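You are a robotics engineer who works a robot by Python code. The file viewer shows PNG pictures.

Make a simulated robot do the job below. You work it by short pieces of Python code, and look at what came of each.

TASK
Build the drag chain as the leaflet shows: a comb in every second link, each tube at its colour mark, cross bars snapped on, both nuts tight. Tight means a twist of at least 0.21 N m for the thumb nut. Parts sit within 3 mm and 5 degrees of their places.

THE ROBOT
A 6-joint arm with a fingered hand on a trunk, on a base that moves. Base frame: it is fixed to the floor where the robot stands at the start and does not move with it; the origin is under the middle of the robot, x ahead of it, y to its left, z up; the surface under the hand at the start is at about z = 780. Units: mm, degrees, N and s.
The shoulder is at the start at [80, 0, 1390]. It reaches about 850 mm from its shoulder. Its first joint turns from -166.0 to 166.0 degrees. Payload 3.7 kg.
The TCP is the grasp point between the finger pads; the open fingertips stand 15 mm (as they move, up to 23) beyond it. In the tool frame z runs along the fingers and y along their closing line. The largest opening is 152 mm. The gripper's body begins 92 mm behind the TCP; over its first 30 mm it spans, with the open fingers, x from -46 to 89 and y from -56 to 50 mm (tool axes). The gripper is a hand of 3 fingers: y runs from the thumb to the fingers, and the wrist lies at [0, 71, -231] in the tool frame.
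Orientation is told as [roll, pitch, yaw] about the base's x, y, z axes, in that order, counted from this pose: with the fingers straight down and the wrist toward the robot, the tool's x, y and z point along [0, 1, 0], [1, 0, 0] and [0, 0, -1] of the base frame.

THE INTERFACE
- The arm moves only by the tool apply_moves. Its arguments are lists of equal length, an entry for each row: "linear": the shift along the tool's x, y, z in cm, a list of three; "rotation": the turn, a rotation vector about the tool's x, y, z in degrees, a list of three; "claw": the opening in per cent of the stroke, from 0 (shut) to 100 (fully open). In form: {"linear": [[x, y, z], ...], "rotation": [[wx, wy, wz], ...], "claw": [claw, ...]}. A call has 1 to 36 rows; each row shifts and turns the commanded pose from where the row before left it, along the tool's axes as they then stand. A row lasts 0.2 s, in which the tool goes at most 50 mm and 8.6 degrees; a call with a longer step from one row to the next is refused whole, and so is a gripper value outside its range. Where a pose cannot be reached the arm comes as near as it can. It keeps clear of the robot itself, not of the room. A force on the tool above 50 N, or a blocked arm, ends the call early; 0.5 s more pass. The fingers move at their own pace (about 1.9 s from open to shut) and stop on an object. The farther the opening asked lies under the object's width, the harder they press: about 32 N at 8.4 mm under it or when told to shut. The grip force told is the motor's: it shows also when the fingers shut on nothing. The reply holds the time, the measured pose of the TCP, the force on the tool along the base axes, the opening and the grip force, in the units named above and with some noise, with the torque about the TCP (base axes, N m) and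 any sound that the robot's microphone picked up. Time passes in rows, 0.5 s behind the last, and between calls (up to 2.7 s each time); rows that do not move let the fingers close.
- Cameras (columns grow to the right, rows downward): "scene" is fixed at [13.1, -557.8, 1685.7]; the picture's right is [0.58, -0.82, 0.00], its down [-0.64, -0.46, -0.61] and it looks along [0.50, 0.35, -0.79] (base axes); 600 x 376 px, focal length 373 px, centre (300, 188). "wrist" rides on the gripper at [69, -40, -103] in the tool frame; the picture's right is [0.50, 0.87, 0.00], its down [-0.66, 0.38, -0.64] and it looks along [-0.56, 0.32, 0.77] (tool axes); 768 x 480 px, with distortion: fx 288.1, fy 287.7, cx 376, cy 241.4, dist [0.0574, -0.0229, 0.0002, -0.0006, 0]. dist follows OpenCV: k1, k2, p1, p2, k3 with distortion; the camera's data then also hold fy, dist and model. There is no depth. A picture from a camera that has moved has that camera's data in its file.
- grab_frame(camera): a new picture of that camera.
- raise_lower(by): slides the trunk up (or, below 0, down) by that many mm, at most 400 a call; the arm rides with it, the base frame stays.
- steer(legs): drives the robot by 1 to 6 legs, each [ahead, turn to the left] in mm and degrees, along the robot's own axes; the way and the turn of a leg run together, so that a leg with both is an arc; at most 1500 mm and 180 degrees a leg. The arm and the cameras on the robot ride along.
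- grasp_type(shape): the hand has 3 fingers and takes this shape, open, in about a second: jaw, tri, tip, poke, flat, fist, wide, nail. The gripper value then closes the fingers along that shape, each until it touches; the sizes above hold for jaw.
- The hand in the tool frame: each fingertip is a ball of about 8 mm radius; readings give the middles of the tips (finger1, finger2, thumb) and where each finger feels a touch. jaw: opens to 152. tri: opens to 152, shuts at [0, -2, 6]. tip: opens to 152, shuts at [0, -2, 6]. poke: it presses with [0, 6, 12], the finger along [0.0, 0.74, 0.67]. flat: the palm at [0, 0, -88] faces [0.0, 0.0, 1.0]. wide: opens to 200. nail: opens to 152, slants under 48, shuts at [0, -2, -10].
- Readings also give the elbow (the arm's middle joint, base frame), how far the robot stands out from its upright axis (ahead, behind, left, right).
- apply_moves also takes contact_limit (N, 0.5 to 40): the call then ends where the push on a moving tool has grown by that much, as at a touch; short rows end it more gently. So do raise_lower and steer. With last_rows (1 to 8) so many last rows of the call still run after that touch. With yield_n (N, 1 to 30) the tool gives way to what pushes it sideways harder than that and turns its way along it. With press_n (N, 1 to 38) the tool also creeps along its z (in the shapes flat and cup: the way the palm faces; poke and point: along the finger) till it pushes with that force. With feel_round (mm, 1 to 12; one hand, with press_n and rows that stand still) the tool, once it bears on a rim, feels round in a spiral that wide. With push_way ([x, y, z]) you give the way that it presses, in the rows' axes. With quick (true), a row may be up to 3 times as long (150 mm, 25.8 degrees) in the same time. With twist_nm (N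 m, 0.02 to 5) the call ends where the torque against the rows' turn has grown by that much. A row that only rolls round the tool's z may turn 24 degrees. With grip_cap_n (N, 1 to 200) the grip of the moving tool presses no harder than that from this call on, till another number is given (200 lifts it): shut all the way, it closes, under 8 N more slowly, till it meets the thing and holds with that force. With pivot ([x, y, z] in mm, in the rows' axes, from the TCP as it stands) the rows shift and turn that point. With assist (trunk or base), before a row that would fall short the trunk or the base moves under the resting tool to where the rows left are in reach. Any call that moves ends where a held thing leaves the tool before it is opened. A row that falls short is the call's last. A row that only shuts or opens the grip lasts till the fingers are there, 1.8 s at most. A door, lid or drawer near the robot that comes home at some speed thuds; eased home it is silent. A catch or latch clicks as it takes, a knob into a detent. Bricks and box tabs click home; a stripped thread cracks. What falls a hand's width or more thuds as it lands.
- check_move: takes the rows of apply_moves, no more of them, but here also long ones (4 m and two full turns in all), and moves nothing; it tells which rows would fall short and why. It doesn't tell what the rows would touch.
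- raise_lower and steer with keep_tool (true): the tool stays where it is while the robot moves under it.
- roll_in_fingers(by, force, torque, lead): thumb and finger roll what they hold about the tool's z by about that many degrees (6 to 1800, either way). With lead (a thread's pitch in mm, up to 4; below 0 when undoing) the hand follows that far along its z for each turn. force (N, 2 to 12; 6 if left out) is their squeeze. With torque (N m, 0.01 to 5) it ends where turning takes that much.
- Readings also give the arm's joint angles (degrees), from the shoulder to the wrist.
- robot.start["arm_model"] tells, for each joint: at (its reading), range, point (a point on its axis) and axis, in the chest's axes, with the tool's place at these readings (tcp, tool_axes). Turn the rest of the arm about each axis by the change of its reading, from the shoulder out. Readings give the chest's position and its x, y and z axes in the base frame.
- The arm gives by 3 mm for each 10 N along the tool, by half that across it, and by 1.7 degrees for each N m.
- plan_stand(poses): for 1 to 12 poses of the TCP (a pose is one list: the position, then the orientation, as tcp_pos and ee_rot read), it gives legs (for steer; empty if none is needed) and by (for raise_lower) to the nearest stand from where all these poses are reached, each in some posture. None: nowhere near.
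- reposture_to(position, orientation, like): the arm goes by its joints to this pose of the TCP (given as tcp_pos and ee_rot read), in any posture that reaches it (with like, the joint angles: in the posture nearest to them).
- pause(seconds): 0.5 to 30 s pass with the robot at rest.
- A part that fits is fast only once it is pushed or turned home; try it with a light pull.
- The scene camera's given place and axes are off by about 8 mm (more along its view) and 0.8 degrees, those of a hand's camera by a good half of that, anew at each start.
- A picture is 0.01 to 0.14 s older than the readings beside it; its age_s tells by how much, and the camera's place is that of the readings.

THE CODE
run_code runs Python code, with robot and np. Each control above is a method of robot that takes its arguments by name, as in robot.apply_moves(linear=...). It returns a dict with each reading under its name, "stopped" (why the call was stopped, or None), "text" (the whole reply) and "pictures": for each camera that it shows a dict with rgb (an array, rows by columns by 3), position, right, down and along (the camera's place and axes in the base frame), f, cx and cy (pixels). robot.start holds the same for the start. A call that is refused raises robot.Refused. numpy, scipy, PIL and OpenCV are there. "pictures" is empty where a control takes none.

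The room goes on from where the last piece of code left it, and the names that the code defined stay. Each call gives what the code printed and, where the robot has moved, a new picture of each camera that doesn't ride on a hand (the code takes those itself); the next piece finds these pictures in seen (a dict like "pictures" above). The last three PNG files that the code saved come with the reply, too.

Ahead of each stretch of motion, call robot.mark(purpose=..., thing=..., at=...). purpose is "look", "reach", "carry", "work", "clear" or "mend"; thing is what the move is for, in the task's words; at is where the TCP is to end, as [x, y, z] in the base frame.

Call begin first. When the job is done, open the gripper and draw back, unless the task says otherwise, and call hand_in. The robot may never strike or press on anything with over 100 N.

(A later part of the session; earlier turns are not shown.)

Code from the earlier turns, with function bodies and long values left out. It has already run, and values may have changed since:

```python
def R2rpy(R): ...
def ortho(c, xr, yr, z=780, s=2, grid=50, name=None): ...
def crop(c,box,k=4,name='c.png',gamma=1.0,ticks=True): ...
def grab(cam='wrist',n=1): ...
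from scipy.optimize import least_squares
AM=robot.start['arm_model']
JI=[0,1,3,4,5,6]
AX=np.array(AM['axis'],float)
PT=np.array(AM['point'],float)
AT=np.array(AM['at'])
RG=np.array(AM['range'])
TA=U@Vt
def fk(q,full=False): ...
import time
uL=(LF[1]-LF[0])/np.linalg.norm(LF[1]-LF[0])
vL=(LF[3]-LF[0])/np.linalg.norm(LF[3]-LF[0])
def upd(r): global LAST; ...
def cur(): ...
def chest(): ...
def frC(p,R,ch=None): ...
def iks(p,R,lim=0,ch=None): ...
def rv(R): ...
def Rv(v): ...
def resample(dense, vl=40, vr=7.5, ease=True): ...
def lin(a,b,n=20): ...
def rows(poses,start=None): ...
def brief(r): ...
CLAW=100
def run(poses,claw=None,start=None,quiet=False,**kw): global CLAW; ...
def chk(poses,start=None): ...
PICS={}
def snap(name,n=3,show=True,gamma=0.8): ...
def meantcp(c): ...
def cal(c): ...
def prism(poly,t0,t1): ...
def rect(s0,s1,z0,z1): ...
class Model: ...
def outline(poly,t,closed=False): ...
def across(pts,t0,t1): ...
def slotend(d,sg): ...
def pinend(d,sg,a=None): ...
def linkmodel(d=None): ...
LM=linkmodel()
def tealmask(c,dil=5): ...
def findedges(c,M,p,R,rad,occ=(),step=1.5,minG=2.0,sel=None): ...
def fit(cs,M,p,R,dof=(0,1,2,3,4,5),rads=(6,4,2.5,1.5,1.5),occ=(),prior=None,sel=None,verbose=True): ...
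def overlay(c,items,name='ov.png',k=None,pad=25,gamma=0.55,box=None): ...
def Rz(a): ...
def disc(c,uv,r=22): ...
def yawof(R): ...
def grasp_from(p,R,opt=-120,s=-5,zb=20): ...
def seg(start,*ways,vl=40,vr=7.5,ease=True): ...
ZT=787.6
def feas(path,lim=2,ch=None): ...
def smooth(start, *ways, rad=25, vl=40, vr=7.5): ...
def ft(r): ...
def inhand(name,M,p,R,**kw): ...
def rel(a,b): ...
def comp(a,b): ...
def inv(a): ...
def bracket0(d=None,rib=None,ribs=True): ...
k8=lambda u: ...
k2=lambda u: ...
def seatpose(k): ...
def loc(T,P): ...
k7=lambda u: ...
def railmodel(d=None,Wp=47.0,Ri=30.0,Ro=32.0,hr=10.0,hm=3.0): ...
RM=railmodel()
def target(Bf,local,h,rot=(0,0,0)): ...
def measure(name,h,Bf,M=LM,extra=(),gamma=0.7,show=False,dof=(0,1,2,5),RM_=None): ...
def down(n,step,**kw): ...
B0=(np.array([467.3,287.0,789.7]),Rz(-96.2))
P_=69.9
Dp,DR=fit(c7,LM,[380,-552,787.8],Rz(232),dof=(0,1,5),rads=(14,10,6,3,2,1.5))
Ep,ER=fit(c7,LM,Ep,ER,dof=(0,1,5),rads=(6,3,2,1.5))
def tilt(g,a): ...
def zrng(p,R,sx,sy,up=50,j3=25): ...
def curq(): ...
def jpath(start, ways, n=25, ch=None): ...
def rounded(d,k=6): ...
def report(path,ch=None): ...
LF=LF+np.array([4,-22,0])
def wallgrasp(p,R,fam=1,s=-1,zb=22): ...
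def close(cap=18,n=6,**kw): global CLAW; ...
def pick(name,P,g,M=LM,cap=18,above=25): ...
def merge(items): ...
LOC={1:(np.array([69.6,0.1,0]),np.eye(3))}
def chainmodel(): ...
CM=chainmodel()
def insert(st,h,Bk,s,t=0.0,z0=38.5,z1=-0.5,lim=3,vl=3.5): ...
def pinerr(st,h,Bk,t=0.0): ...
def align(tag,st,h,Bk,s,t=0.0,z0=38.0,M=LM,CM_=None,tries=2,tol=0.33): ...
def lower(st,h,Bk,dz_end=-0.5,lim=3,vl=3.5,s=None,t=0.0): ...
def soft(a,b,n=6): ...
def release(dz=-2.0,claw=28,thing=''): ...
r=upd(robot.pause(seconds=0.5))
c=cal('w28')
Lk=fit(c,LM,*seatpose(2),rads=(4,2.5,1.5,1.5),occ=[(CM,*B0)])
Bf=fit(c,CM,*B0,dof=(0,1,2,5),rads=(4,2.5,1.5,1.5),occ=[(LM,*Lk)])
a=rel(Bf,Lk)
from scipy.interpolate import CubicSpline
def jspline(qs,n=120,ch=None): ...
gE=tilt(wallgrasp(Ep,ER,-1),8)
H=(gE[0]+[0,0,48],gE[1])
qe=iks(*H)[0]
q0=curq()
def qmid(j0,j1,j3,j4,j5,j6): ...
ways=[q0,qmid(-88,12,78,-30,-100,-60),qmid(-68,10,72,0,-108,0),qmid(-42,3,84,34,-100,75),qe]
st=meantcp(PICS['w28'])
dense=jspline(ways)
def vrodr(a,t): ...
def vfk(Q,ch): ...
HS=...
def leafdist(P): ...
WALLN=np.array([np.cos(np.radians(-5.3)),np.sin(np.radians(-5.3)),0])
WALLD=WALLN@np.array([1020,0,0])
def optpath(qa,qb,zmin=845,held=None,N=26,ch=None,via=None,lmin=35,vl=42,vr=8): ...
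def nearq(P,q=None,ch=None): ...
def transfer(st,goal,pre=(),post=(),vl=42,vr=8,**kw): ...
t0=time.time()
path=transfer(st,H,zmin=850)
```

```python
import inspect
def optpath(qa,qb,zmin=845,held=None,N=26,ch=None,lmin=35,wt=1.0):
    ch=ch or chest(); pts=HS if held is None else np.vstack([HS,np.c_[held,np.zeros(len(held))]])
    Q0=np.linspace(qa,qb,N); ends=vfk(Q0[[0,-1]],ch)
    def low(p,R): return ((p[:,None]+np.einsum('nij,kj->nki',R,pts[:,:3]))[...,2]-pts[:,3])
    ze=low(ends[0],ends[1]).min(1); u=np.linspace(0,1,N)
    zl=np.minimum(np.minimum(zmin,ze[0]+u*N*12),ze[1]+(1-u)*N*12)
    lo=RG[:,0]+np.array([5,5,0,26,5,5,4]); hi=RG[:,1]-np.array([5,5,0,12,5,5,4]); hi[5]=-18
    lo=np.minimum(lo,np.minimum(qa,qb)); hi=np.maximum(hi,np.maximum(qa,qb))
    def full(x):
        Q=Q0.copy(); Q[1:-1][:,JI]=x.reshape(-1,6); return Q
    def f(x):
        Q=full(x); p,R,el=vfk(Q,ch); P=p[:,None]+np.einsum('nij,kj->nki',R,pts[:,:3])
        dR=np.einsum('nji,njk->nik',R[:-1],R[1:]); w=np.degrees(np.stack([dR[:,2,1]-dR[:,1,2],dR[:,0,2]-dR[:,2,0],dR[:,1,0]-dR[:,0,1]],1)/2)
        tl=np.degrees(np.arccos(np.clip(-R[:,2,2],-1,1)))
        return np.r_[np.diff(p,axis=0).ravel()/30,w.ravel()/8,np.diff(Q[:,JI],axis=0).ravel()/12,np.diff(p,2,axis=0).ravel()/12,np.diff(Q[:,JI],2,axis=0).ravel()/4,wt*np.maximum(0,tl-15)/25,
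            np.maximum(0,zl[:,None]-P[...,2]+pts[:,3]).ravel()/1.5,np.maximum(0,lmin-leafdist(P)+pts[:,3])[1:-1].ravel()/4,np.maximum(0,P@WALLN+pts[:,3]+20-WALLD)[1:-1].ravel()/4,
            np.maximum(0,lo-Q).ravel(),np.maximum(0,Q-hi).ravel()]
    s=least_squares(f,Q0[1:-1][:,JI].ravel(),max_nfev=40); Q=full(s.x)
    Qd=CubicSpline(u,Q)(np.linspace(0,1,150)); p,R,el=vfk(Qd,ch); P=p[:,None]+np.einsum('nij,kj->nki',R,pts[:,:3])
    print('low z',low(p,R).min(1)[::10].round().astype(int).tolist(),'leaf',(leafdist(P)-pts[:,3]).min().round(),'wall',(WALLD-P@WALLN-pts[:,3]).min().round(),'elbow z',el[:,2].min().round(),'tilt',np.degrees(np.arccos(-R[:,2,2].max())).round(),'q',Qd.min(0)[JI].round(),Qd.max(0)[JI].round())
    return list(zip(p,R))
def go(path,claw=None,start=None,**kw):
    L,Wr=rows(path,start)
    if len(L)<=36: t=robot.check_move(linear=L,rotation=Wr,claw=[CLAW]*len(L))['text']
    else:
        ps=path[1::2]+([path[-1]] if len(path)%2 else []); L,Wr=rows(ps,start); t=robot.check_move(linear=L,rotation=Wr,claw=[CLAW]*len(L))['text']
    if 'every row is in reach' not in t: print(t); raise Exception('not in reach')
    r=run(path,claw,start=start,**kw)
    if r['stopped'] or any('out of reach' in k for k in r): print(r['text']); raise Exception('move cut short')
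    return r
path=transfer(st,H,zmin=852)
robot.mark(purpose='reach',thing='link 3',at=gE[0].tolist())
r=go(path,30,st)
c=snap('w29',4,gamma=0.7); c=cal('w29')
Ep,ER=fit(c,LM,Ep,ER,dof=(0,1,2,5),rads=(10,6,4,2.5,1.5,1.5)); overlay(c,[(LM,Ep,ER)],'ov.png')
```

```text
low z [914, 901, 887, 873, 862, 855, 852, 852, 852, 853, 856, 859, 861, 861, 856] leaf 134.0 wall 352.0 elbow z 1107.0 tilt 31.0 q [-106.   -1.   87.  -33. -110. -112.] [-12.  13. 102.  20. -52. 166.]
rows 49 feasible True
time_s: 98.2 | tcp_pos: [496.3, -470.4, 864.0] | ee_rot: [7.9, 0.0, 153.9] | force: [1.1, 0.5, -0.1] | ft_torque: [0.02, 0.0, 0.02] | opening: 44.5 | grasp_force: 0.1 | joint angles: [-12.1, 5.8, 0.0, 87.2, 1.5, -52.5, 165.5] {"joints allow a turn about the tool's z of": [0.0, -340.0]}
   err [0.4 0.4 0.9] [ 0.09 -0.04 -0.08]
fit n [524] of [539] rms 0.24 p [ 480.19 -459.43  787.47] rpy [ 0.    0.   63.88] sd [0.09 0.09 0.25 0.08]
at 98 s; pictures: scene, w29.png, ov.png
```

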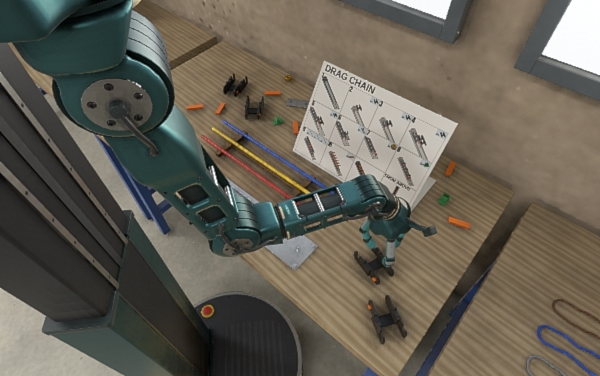

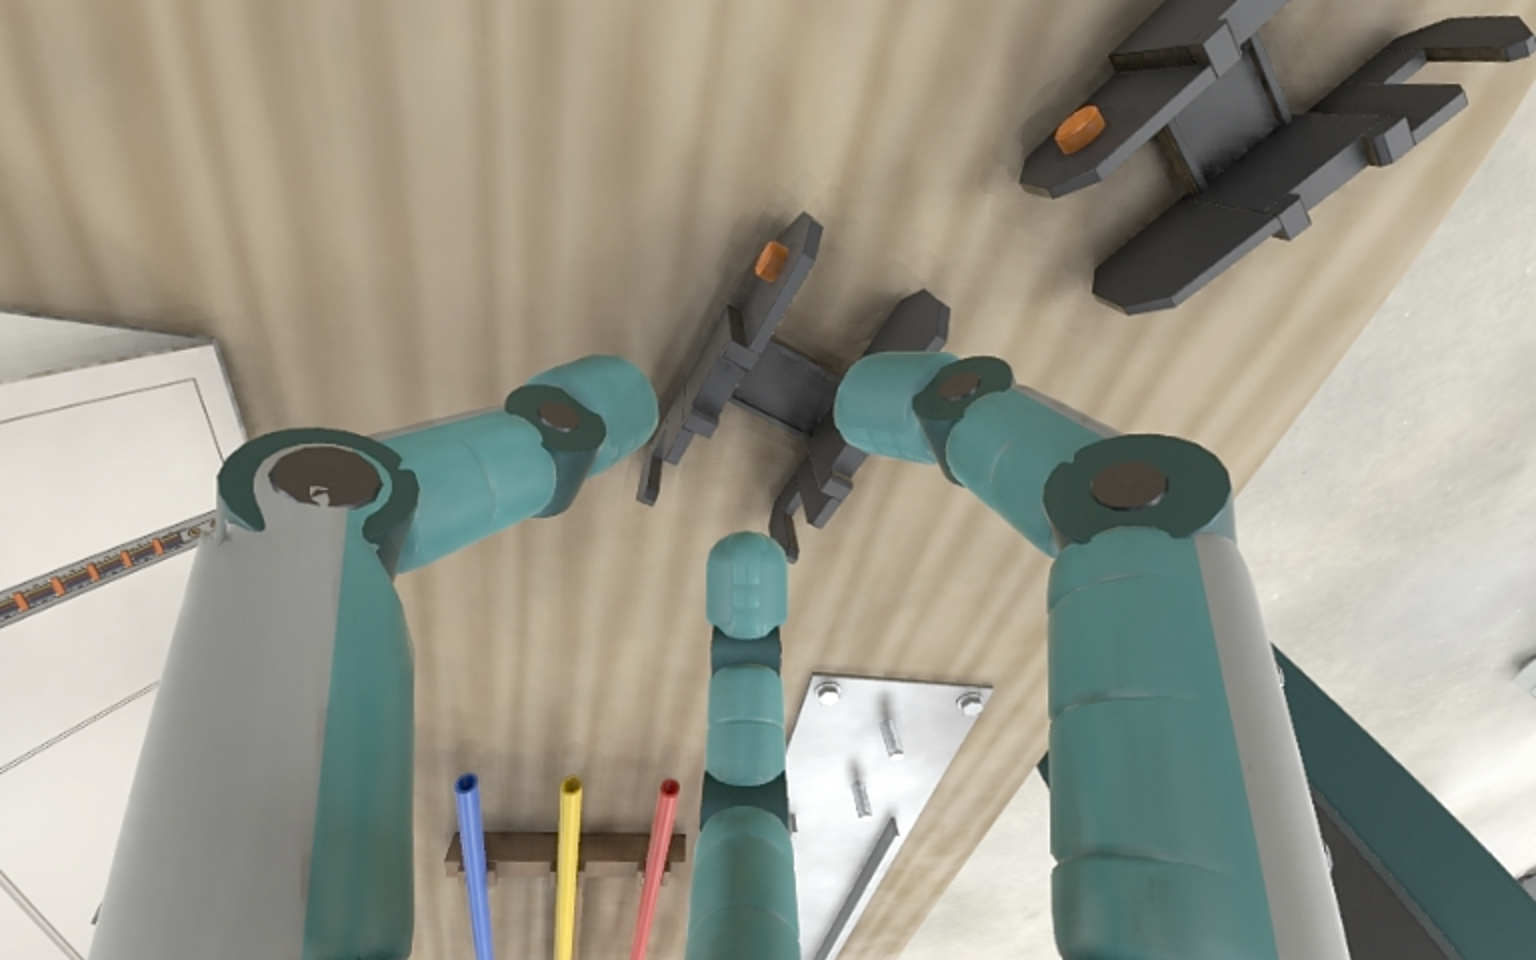

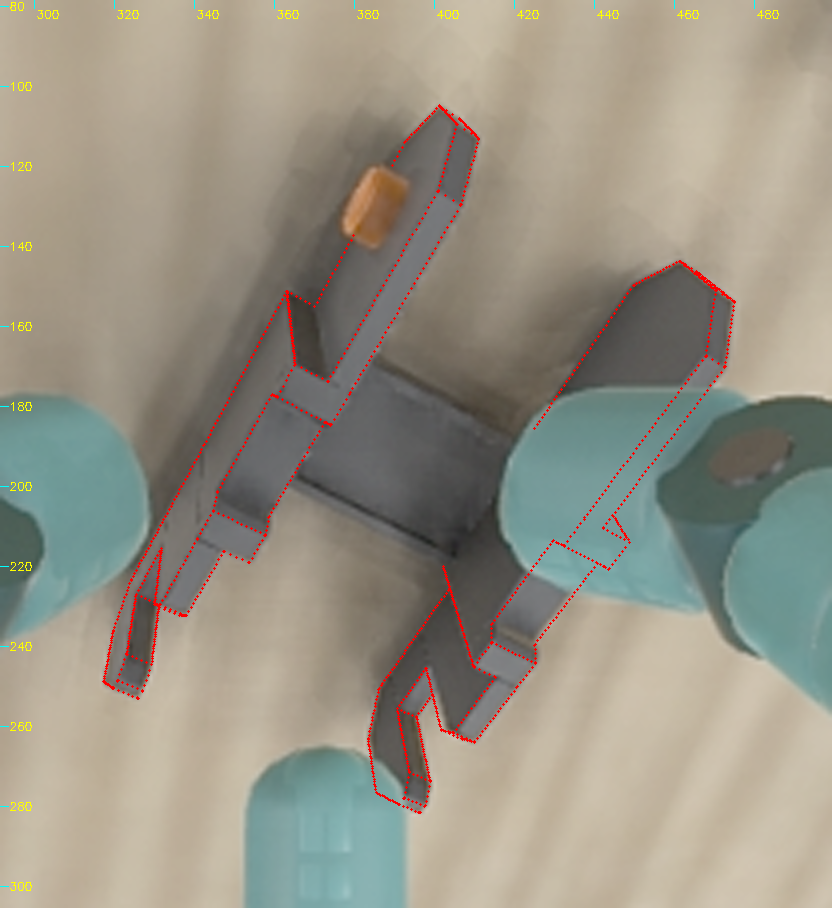

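```python
Dp,DR=fit(c,LM,Dp,DR,dof=(0,1,2,5),rads=(10,6,4,2.5,1.5,1.5))
gE=tilt(wallgrasp(Ep,ER,-1,s=-2),8); print(iks(*gE))
h,st=pick('w29',(Ep,ER),gE)
LC=np.array([[45,28,0],[45,-28,0],[-45,24,0],[-45,-24,0.]])
T=target(B0,[3*P_,0.4,42],h); print(T[0],R2rpy(T[1]),iks(*T),iks(*target(B0,[3*P_,0.4,0],h)))
path=transfer(st,T,pre=[(st[0]+[0,0,25],st[1])],zmin=838,held=LC@h[1].T+h[0])
```

```text
fit n [449] of [457] rms 0.26 p [ 370.62 -545.84  787.49] rpy [   0.      0.   -131.03] sd [0.12 0.13 0.21 0.06]
[array([-12.43597295,   7.14630283,   0.        ,  74.88291365,
         1.26248558, -41.39388929, 165.73730333])]
time_s: 99.7 | tcp_pos: [496.1, -469.5, 816.4] | ee_rot: [8.0, 0.0, 154.2] | force: [-0.3, -0.5, -0.6] | ft_torque: [0.0, -0.03, -0.03] | opening: 44.5 | grasp_force: 0.0 | joint angles: [-12.4, 7.0, 0.0, 75.3, 1.5, -41.7, 165.4] {"joints allow a turn about the tool's z of": [0.0, -130.0]}
   err [-0.3  0.1  1.4] [-0.    0.    0.32]
time_s: 102.4 | tcp_pos: [495.8, -470.0, 815.1] | ee_rot: [8.0, 0.0, 154.2] | force: [-0.8, -0.2, -0.2] | ft_torque: [0.0, -0.01, 0.03] | opening: 8.8 | grasp_force: 17.3 | joint angles: [-12.3, 6.9, 0.0, 75.3, 1.6, -41.6, 165.2] {'mean force': [-0.07, 0.14, 0.32], 'touch': [[3.8, 0.2, 5.1], [-3.3, 0.4, 5.4], [0.1, -11.4, 6.0]], "joints allow a turn about the tool's z of": [0.0, -130.0]}
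  tips [[6.1, 3.9, 5.2], [-5.7, 4.4, 4.0], [-0.2, -16.4, 6.8]] touch [[3.8, 0.2, 5.1], [-3.3, 0.4, 5.4], [0.1, -11.4, 6.0]] grip 17.3 open 8.8
fit n [449] of [473] rms 0.25 p [-7.03 19.09 26.18] rpy [-177.69    7.51 -179.77] sd [0.11 0.09 0.15 0.17 0.23 0.08]
shift [-1.22  0.09 -0.77] [ 2.28  0.48 -0.23]
[427.51523398  83.88000676 859.31690299] [ 7.52282567  2.27861989 -5.97603517] [array([ -87.76506786,   20.78779021,    0.        ,   64.36187857,
         35.35182087, -110.26142602,   46.88290919])] [array([ -87.76506786,   23.99446407,    0.        ,   49.45766664,
         33.51958674, -100.60133453,   40.02884515])]
low z [811, 833, 845, 849, 848, 846, 843, 841, 839, 838, 839, 840, 841, 842, 840] leaf 126.0 wall 351.0 elbow z 1109.0 tilt 9.0 q [ -88.    2.   64.    1. -110.   47.] [-12.  21.  97.  39. -47. 166.]
rows 28 feasible True
at 102 s; pictures: scene, ov.png
```

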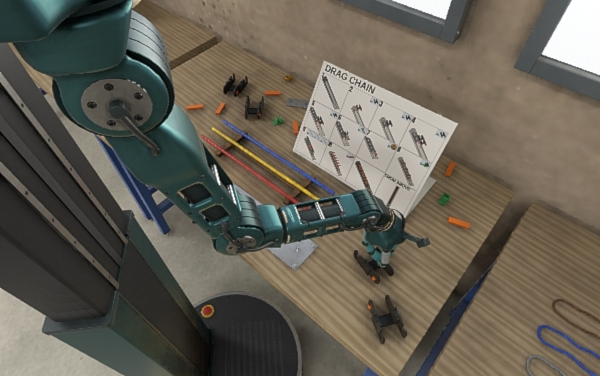

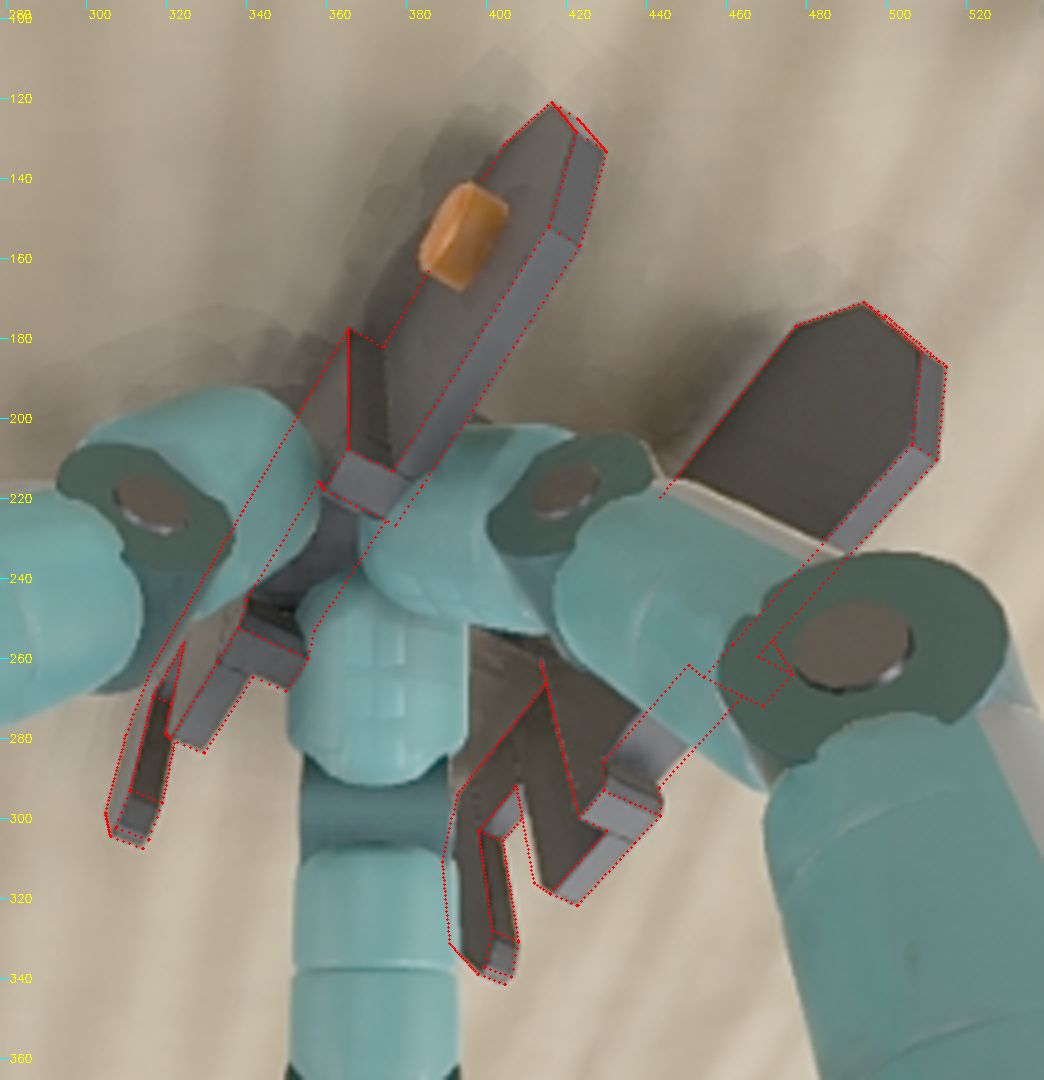

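```python
robot.mark(purpose='carry',thing='link 3',at=(T[0]-[0,0,42]).tolist())
r=go(path,0,st)
CM=chainmodel()
st,h,Bk=measure('w30',h,B0,RM_=CM)
def prevlink(name,st,h,Bk,k,M=LM):
    c=cal(name); Lw=comp(st,h); Lk=fit(c,LM,*comp(Bk,LOC[k]),dof=(0,1,5),rads=(3,2,1.5,1.5),occ=[(M,*Lw),(RM,*Bk)],prior=[1.5,1.5,1,1,1,0.7])
    Br=fit(c,RM,*Bk,dof=(0,1,2,5),rads=(2,1.5),occ=[(M,*Lw),(LM,*Lk)],prior=[0.5,3,3,1,1,1])
    a=rel(Bk,Lk); e=a[0]+a[1]@np.array([35,0,0]); print('prev link',a[0].round(2),rv(a[1]).round(2),'slot at',e.round(2),'| rail only',rel(Bk,Br)[0].round(2))
    overlay(c,[(LM,*Lk),(M,*Lw),(RM,*Br)],'ov.png',k=4,box=(240,0,680,400),gamma=0.6); return e
e=prevlink('w30',st,h,Bk,2)
```

```text
time_s: 108.3 | tcp_pos: [427.7, 82.9, 858.5] | ee_rot: [7.4, 2.6, -6.2] | force: [-0.2, 0.3, -1.5] | ft_torque: [-0.01, -0.01, 0.0] | opening: 8.7 | grasp_force: 17.7 | joint angles: [-87.5, 21.2, 0.0, 63.5, 35.4, -110.2, 46.7] {'touch': [[3.6, 0.3, 4.6], [-3.9, -0.4, 6.1], [0.1, -11.2, 5.8]], "joints allow a turn about the tool's z of": [120.0, -10.0]}
   err [ 0.2 -1.  -0.8] [-0.09  0.33 -0.22]
w30 part in rail [207.59   2.49  40.78] [-0.2  -0.06 -0.01] | in hand [-6.86 19.06 26.32] [-11.67   3.78 179.53] | rail [466.  285.1 789.1] -96.28
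fit n [430] of [457] rms 0.27 p [451.19 144.03 789.09] rpy [  0.     0.   -96.09] sd [0.06 0.05 0.08]
fit n [922] of [962] rms 0.28 p [466.01 285.02 789.28] rpy [  0.     0.   -96.29] sd [0.48 0.09 0.22 0.02]
prev link [141.81   0.65   0.  ] [0.   0.   0.18] slot at [176.81   0.77   0.  ] | rail only [ 0.05 -0.02  0.19]
at 108 s; pictures: scene, ov.png
```

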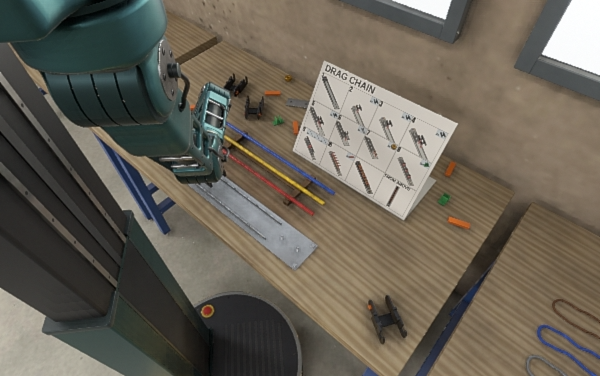

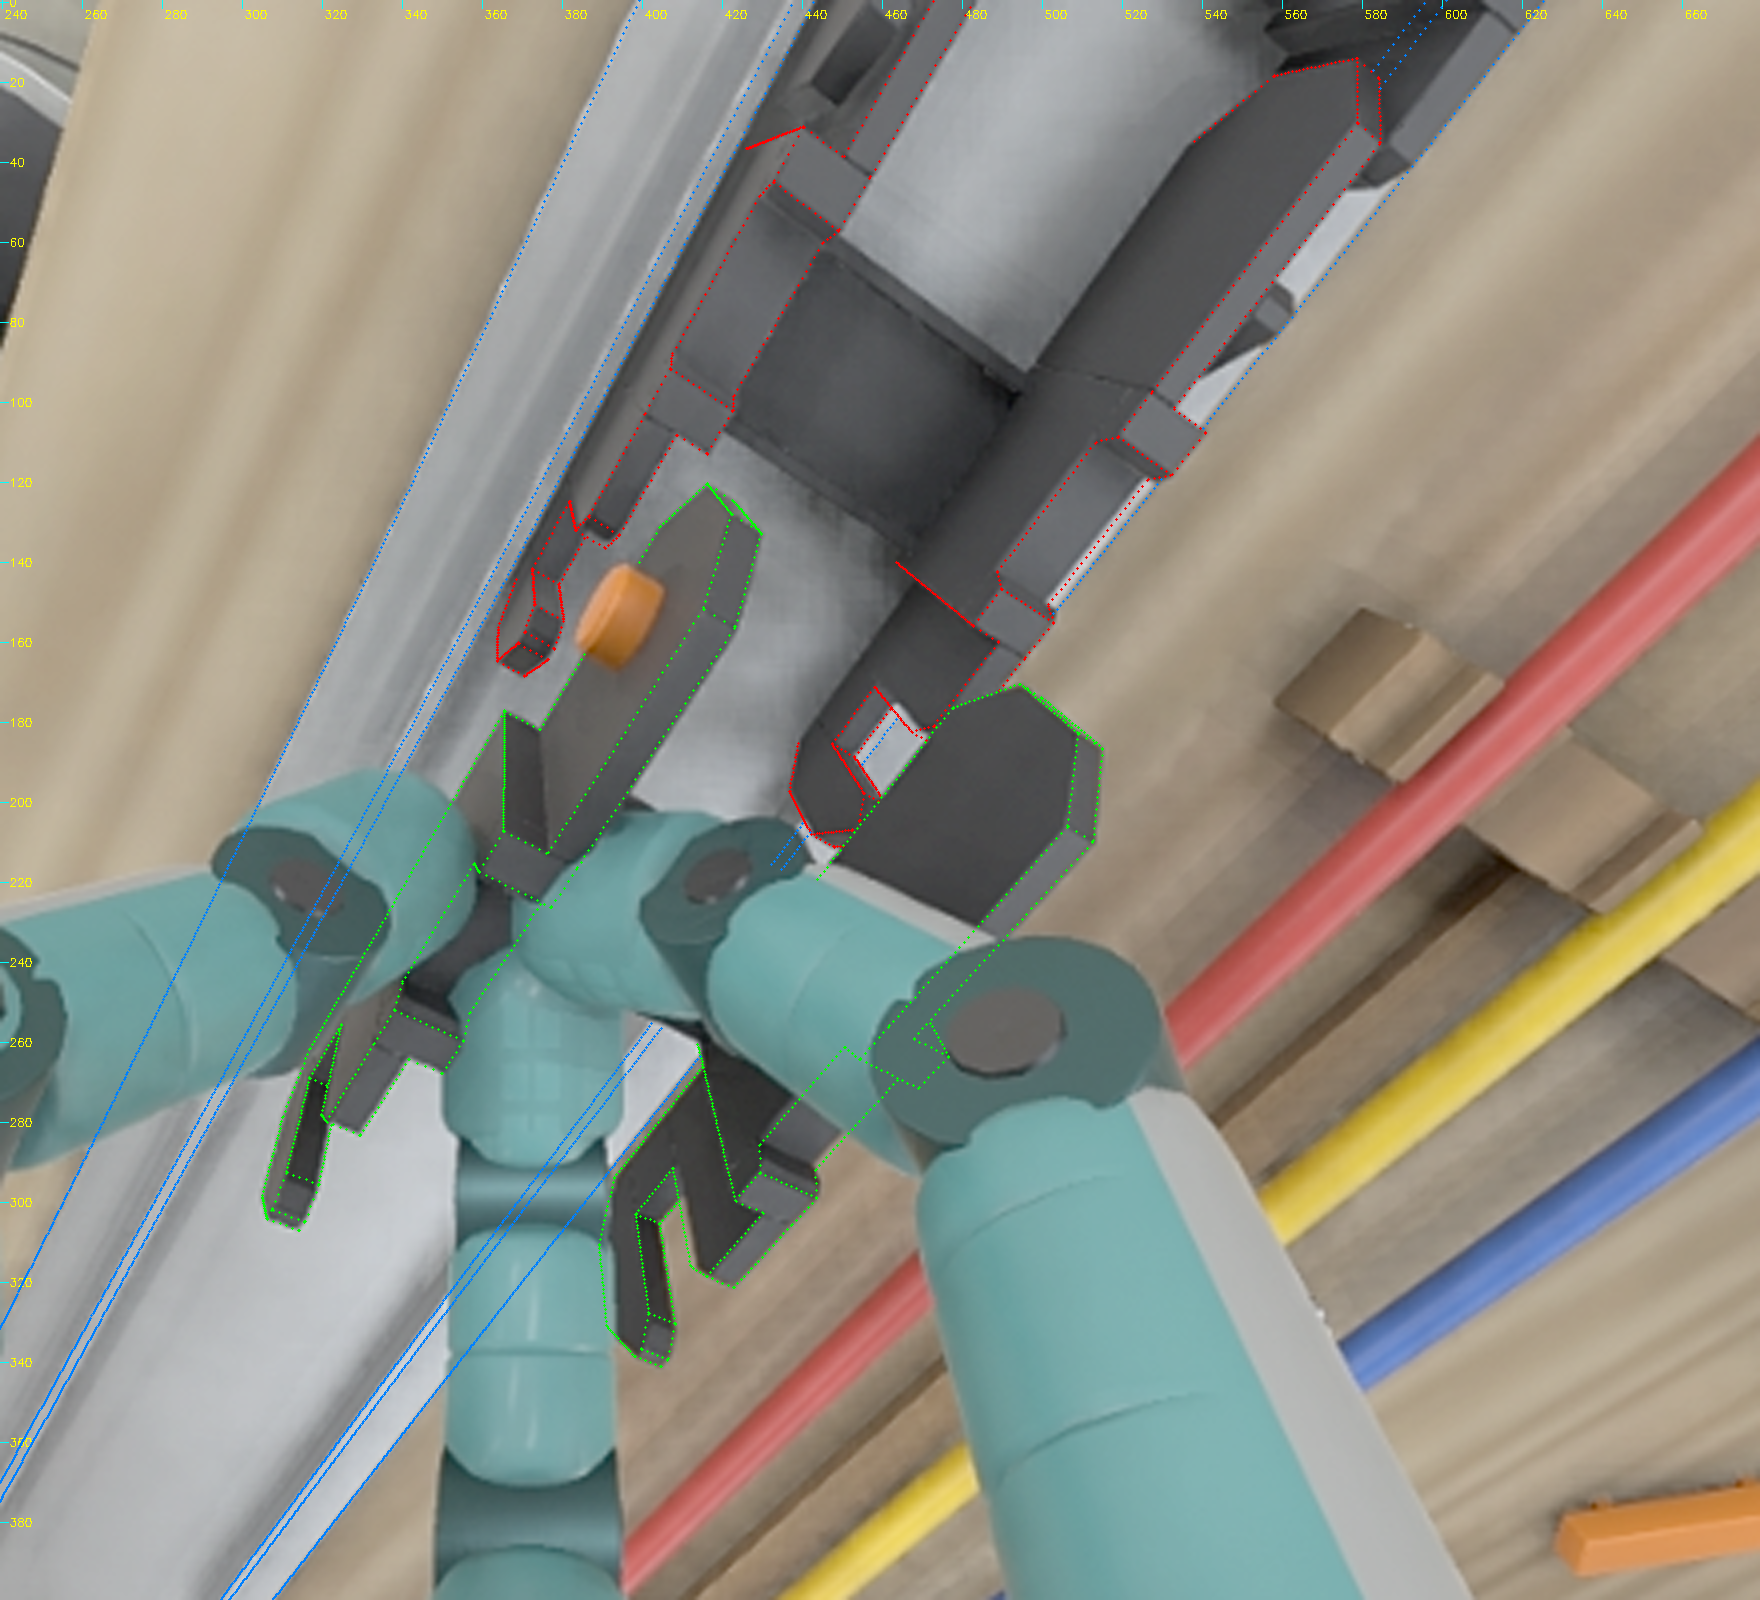

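```python
Bk=comp(Bk,(np.array([1.9,0,0]),np.eye(3)))
def align(tag,st,h,Bk,s,t=0.0,z0=38.0,M=LM,CM_=None,tries=2,tol=0.3):
    for i in range(tries+1):
        e,a=pinerr(st,h,Bk,t); print('   lateral err',e.round(2),'s err',round(a[0][0]-s,2))
        if np.abs(e).max()<tol and abs(a[0][0]-s)<1.0 and np.abs(rv(a[1])).max()<0.9: return True,st,h,Bk
        if i==tries: break
        if np.abs(rv(a[1])).max()<0.45: b=(st[0]+Bk[1]@np.array([s-a[0][0],-e.mean(),min(0,z0-a[0][2])]),st[1])
        else: b=target(Bk,[s,t,z0],h)
        run(soft(st,b,7 if i==0 else 5),0,start=st,quiet=True)
        st,h,Bk=measure(f'{tag}_{i}',h,Bk,M=M,RM_=CM_)
    return False,st,h,Bk
ok,st,h,Bk=align('w31',st,h,Bk,209.8,0.6,CM_=CM)
if ok:
    robot.mark(purpose='work',thing='link 3',at=target(Bk,[209.8,0.6,0],h)[0].tolist())
    r,T=lower(st,h,Bk,t=0.6,dz_end=-1); st,h,Bk=measure('w32',h,Bk,RM_=CM)
    overlay(cal('w32'),[(CM,*Bk),(LM,*comp(st,h))],'ov.png',k=4,box=(240,0,680,420),gamma=0.6)
```

```text
lateral err [1.9  1.89] s err -4.11
w31_0 part in rail [208.06   0.79  38.37] [-0.23 -0.11  0.12] | in hand [-6.85 19.06 26.34] [-11.73   3.81 179.53] | rail [467.5 281.7 789.6] -96.46
   lateral err [0.11 0.16] s err -1.74
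w31_1 part in rail [210.06   0.17  37.8 ] [-0.17 -0.12  0.12] | in hand [-6.87 19.07 26.35] [-11.76   3.8  179.52] | rail [467.1 280.9 789.7] -96.45
   lateral err [-0.52 -0.46] s err 0.26
at 111 s; pictures: scene
```

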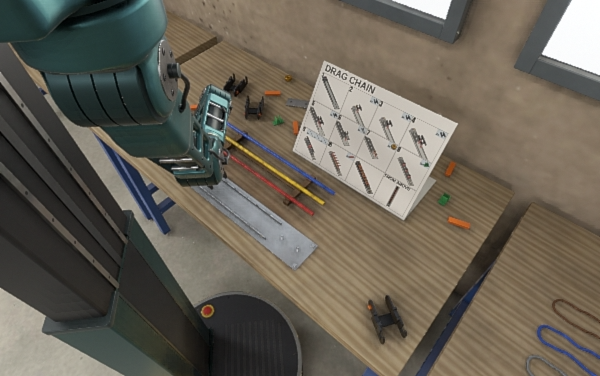

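```python
ok,st,h,Bk=align('w33',st,h,Bk,209.8,0.6,CM_=CM,tries=1,tol=0.35)
if ok:
    robot.mark(purpose='work',thing='link 3',at=target(Bk,[209.8,0.6,0],h)[0].tolist())
    r,T=lower(st,h,Bk,t=0.6,dz_end=-1); st,h,Bk=measure('w32',h,Bk,RM_=CM)
    overlay(cal('w32'),[(CM,*Bk),(LM,*comp(st,h))],'ov.png',k=4,box=(240,0,680,420),gamma=0.6)
```

```text
lateral err [-0.52 -0.46] s err 0.26
w33_0 part in rail [209.9    0.19  37.38] [-0.19 -0.13  0.12] | in hand [-6.87 19.07 26.35] [-11.78   3.8  179.52] | rail [468.  282.1 790.2] -96.5
   lateral err [-0.49 -0.44] s err 0.1
at 112 s; pictures: scene
```

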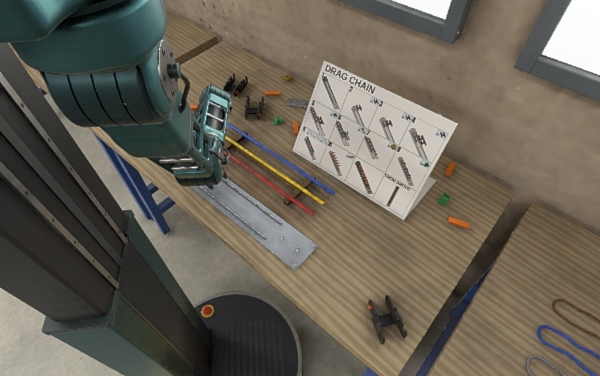

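```python
b=(st[0]+Bk[1]@np.array([0.2,0.7,0]),st[1]); run(soft(st,b,4),0,start=st,quiet=True)
st,h,Bk=measure('w34',h,Bk,RM_=CM); e=prevlink('w34',st,h,Bk,2); er,a=pinerr(st,h,Bk,e[1]); print(er)
if np.abs(er).max()<0.45:
    robot.mark(purpose='work',thing='link 3',at=target(Bk,[209.8,0.6,0],h)[0].tolist())
    r,T=lower(st,h,Bk,t=0.6,dz_end=-1); st,h,Bk=measure('w32',h,Bk,RM_=CM)
    overlay(cal('w32'),[(CM,*Bk),(LM,*comp(st,h))],'ov.png',k=4,box=(240,0,680,420),gamma=0.6)
```

```text
w34 part in rail [209.84   0.79  37.46] [-0.21 -0.16  0.12] | in hand [-6.87 19.06 26.36] [-11.8    3.79 179.52] | rail [468.7 281.8 789.7] -96.46
fit n [394] of [419] rms 0.28 p [453.56 142.68 789.69] rpy [  0.     0.   -96.31] sd [0.06 0.05 0.08]
fit n [907] of [951] rms 0.29 p [468.63 281.73 790.03] rpy [  0.     0.   -96.49] sd [0.48 0.1  0.26 0.02]
prev link [139.89   0.64   0.  ] [0.   0.   0.15] slot at [174.89   0.73   0.  ] | rail only [ 0.04 -0.04  0.34]
[-0.03254454  0.025518  ]
time_s: 115.9 | tcp_pos: [427.2, 79.5, 828.8] | ee_rot: [7.4, 2.6, -6.2] | force: [-0.5, 1.6, -0.4] | ft_torque: [0.0, 0.01, 0.0] | opening: 8.7 | grasp_force: 18.2 | joint angles: [-87.1, 22.2, 0.0, 54.9, 33.9, -104.1, 41.9] {'stopped': "stopped in row 10: the force on the tool changed by as much as was asked; the commanded pose now lies on the row's line, as far along as the tool got", 'touch': [None, None, [0.1, -11.4, 6.1]], "joints allow a turn about the tool's z of": [120.0, -220.0], 'stopped in row 10': "the force on the tool changed by as much as was asked; the commanded pose now lies on the row's line, as far along as the tool got"}
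   err [-1.2  1.  12.3] [ 0.03 -0.02  0.04]
w32 part in rail [209.28   1.41  10.07] [ 1.41 -0.05  0.38] | in hand [-6.48 19.44 25.47] [-11.67   6.25 179.16] | rail [467.2 282.  790.4] -96.56
at 116 s; pictures: scene, ov.png
```

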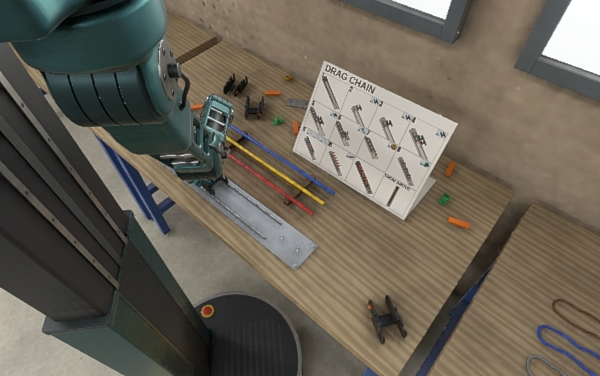

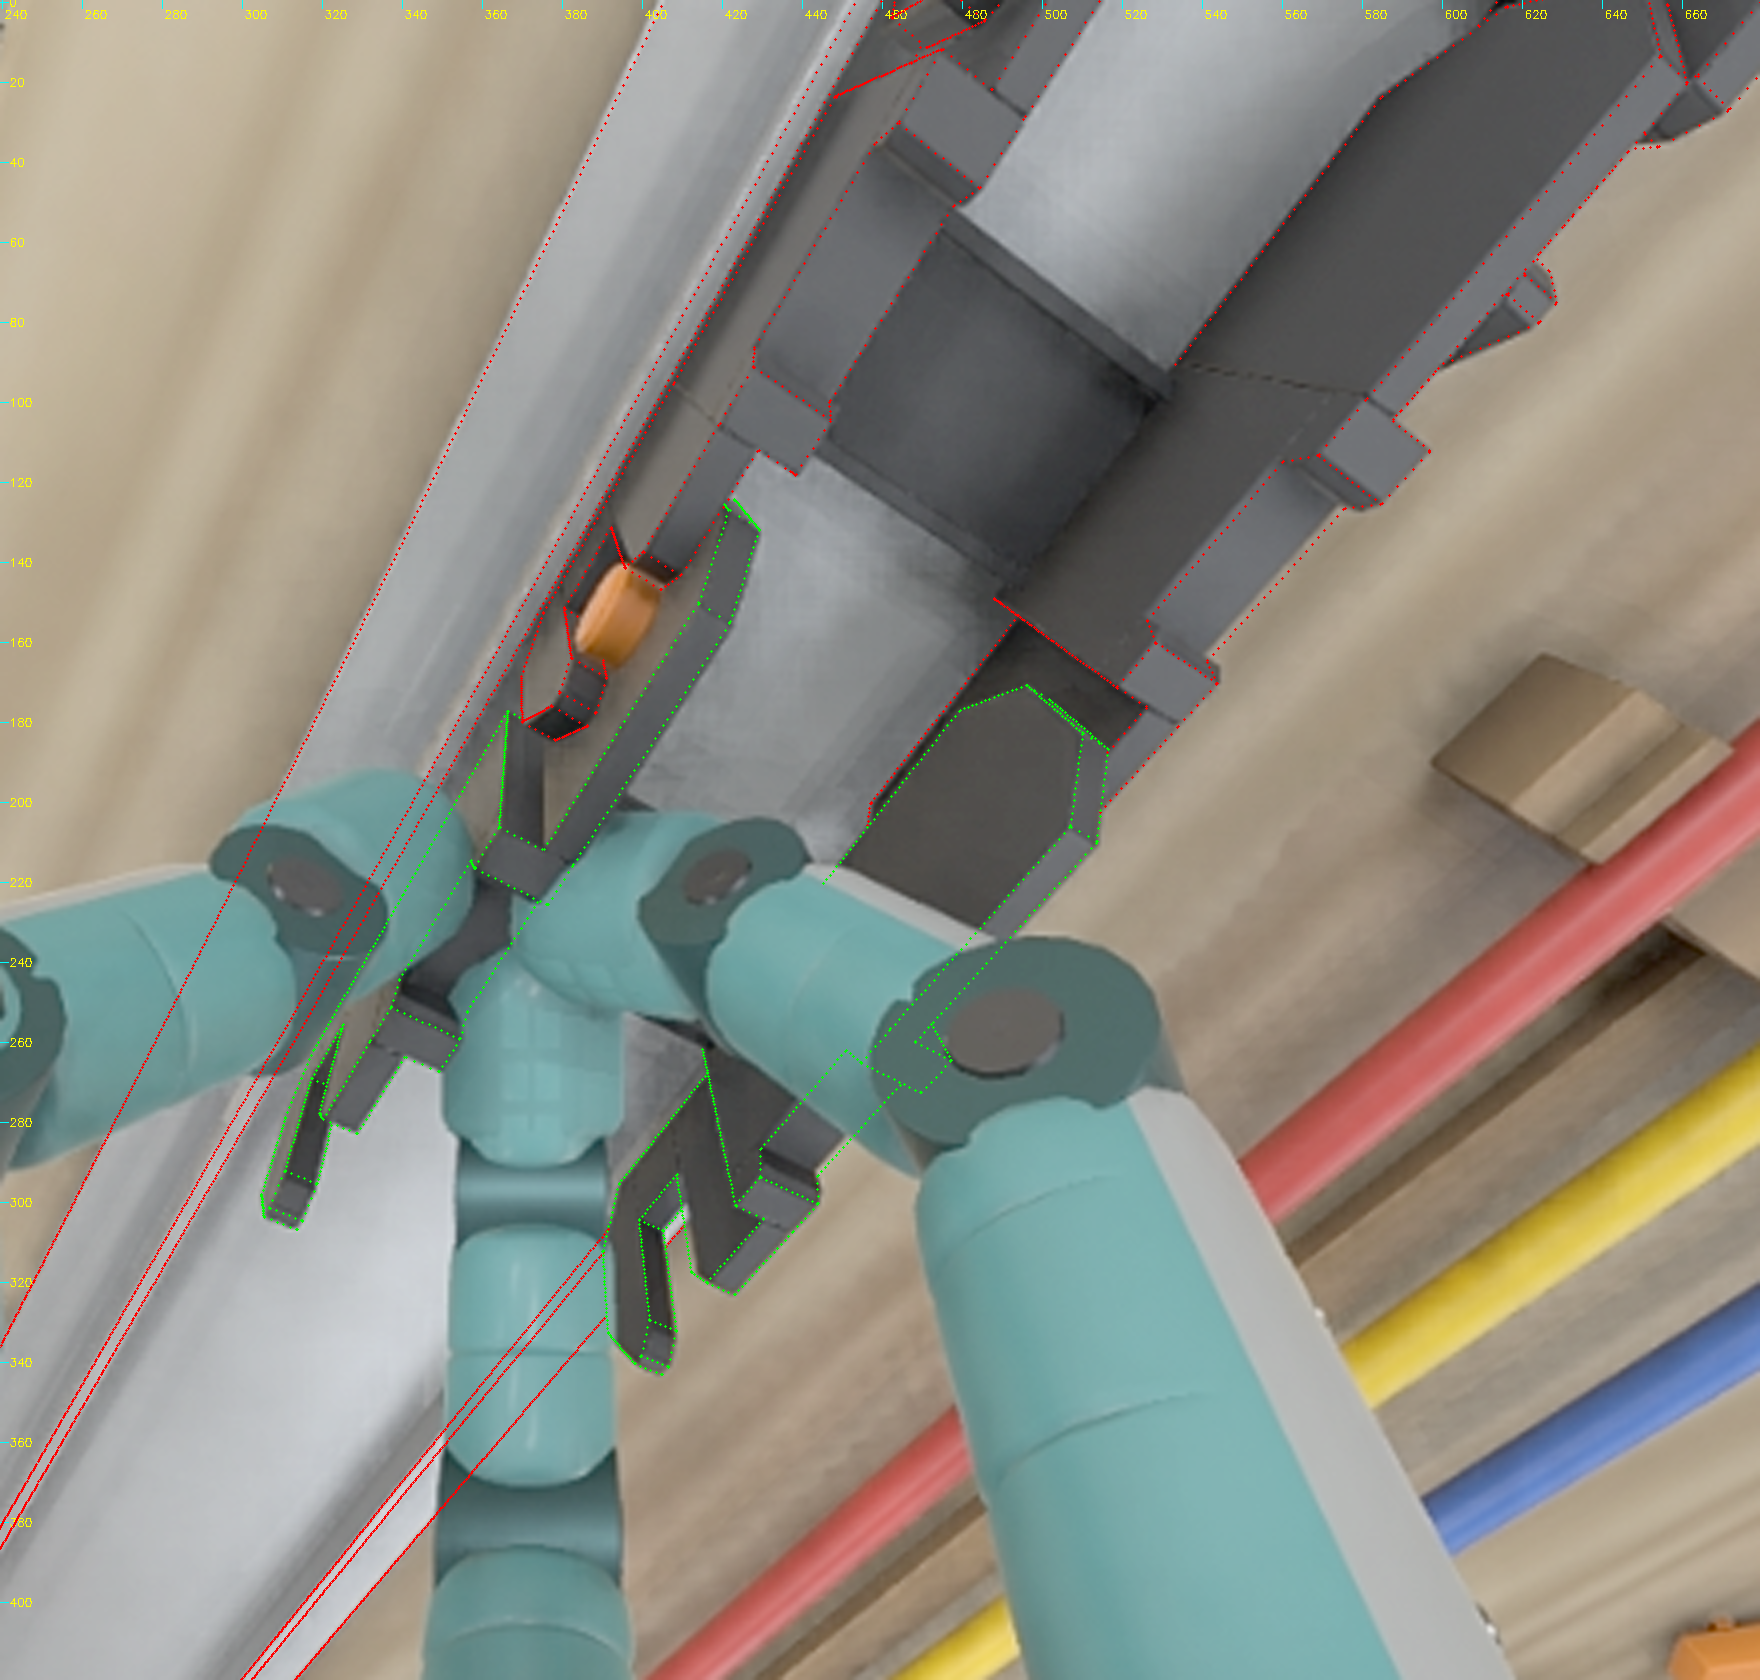

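```python
b=(st[0]+Bk[1]@np.array([0.4,-1.6,1.2]),st[1]); c_=(b[0]+[0,0,-12.5],b[1])
r=run(soft(st,b,4)+seg(b,c_,vl=3,ease=False),0,start=st,contact_limit=3)
st,h,Bk=measure('w35',h,Bk,RM_=CM)
```

```text
time_s: 118.5 | tcp_pos: [425.4, 79.2, 817.9] | ee_rot: [7.3, 2.8, -6.2] | force: [-0.5, -0.1, 1.1] | ft_torque: [-0.01, 0.03, -0.03] | opening: 8.7 | grasp_force: 18.2 | joint angles: [-87.2, 23.1, 0.0, 51.0, 33.6, -101.6, 40.3] {'stopped': "stopped in row 9: the force on the tool changed by as much as was asked; the commanded pose now lies on the row's line, as far along as the tool got", 'touch': [None, None, [0.4, -11.5, 6.3]], "joints allow a turn about the tool's z of": [120.0, -220.0], 'stopped in row 9': "the force on the tool changed by as much as was asked; the commanded pose now lies on the row's line, as far along as the tool got"}
   err [0.1 0.4 1.8] [-0.07  0.22  0.07]
w35 part in rail [209.25   0.06  -0.03] [-0.01 -0.01  0.09] | in hand [-6.43 18.96 25.93] [-11.51   4.25 179.49] | rail [466.6 282.2 790.3] -96.43
at 118 s; pictures: scene
```

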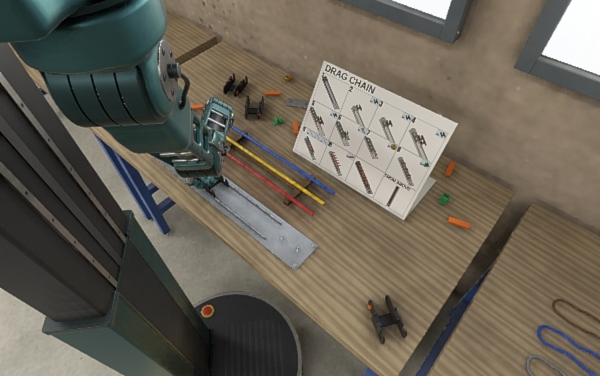

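```python
robot.mark(purpose='clear',thing='link 3',at=(st[0]+[0,0,45]).tolist())
run([st],28,start=st,quiet=True)
gD=wallgrasp(Dp,DR,1); H=(gD[0]+[0,0,45],gD[1]); print(iks(*gD),iks(*H))
U=(st[0]+[0,0,42],st[1]); r=run(seg(st,U,vl=25),30,start=st)
c=snap('w36',4,show=False); c=cal('w36'); Lk=fit(c,LM,*comp(Bk,(np.array([209.3,0,0]),np.eye(3))),rads=(4,2.5,1.5,1.5),occ=[(CM,*Bk)])
Bf=fit(c,CM,*Bk,dof=(0,1,2,5),rads=(4,2.5,1.5,1.5),occ=[(LM,*Lk)]); a=rel(Bf,Lk); print(a[0].round(2),rv(a[1]).round(2))
LOC[3]=(np.array([a[0][0],a[0][1],0]),np.eye(3))
S2=grab('scene',4); crop(S2,(0,150,300,376),5,'c.png',0.5)
ortho(cal('w1'),(560,1060),(-90,460),z=ZT+5,s=2.6,name='o1.png')
```

```text
[array([ 14.10443527,   7.843122  ,   0.        ,  74.47541618,
        19.76631408, -46.2478926 , 148.57278022]), array([  14.10443527,    7.843122  ,    0.        ,   74.47541618,
       -160.23422582,   46.23931226,  -31.42806804])] [array([ 14.10592348,   6.40815459,   0.        ,  86.26870964,
        17.12193229, -56.08050897, 152.7734252 ])]
time_s: 120.6 | tcp_pos: [426.2, 77.0, 861.4] | ee_rot: [7.3, 2.5, -6.2] | force: [0.0, -0.3, 0.1] | ft_torque: [-0.03, 0.02, -0.01] | opening: 44.1 | grasp_force: 0.0 | joint angles: [-87.2, 19.8, 0.0, 66.2, 35.6, -111.4, 47.4] {"joints allow a turn about the tool's z of": [120.0, -10.0]}
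   err [ 0.2 -2.2  1.8] [-0.05 -0.22  0.06]
fit n [420] of [430] rms 0.25 p [442.52  72.73 791.66] rpy [ -0.29  -0.2  -96.55] sd [0.19 0.14 0.3  0.22 0.38 0.1 ]
fit n [1584] of [1641] rms 0.29 p [466.01 280.56 791.01] rpy [  0.     0.   -96.28] sd [0.07 0.07 0.13 0.01]
[209.16  -0.62   0.64] [-0.29 -0.19 -0.27]
at 121 s; pictures: scene, c.png, o1.png
```

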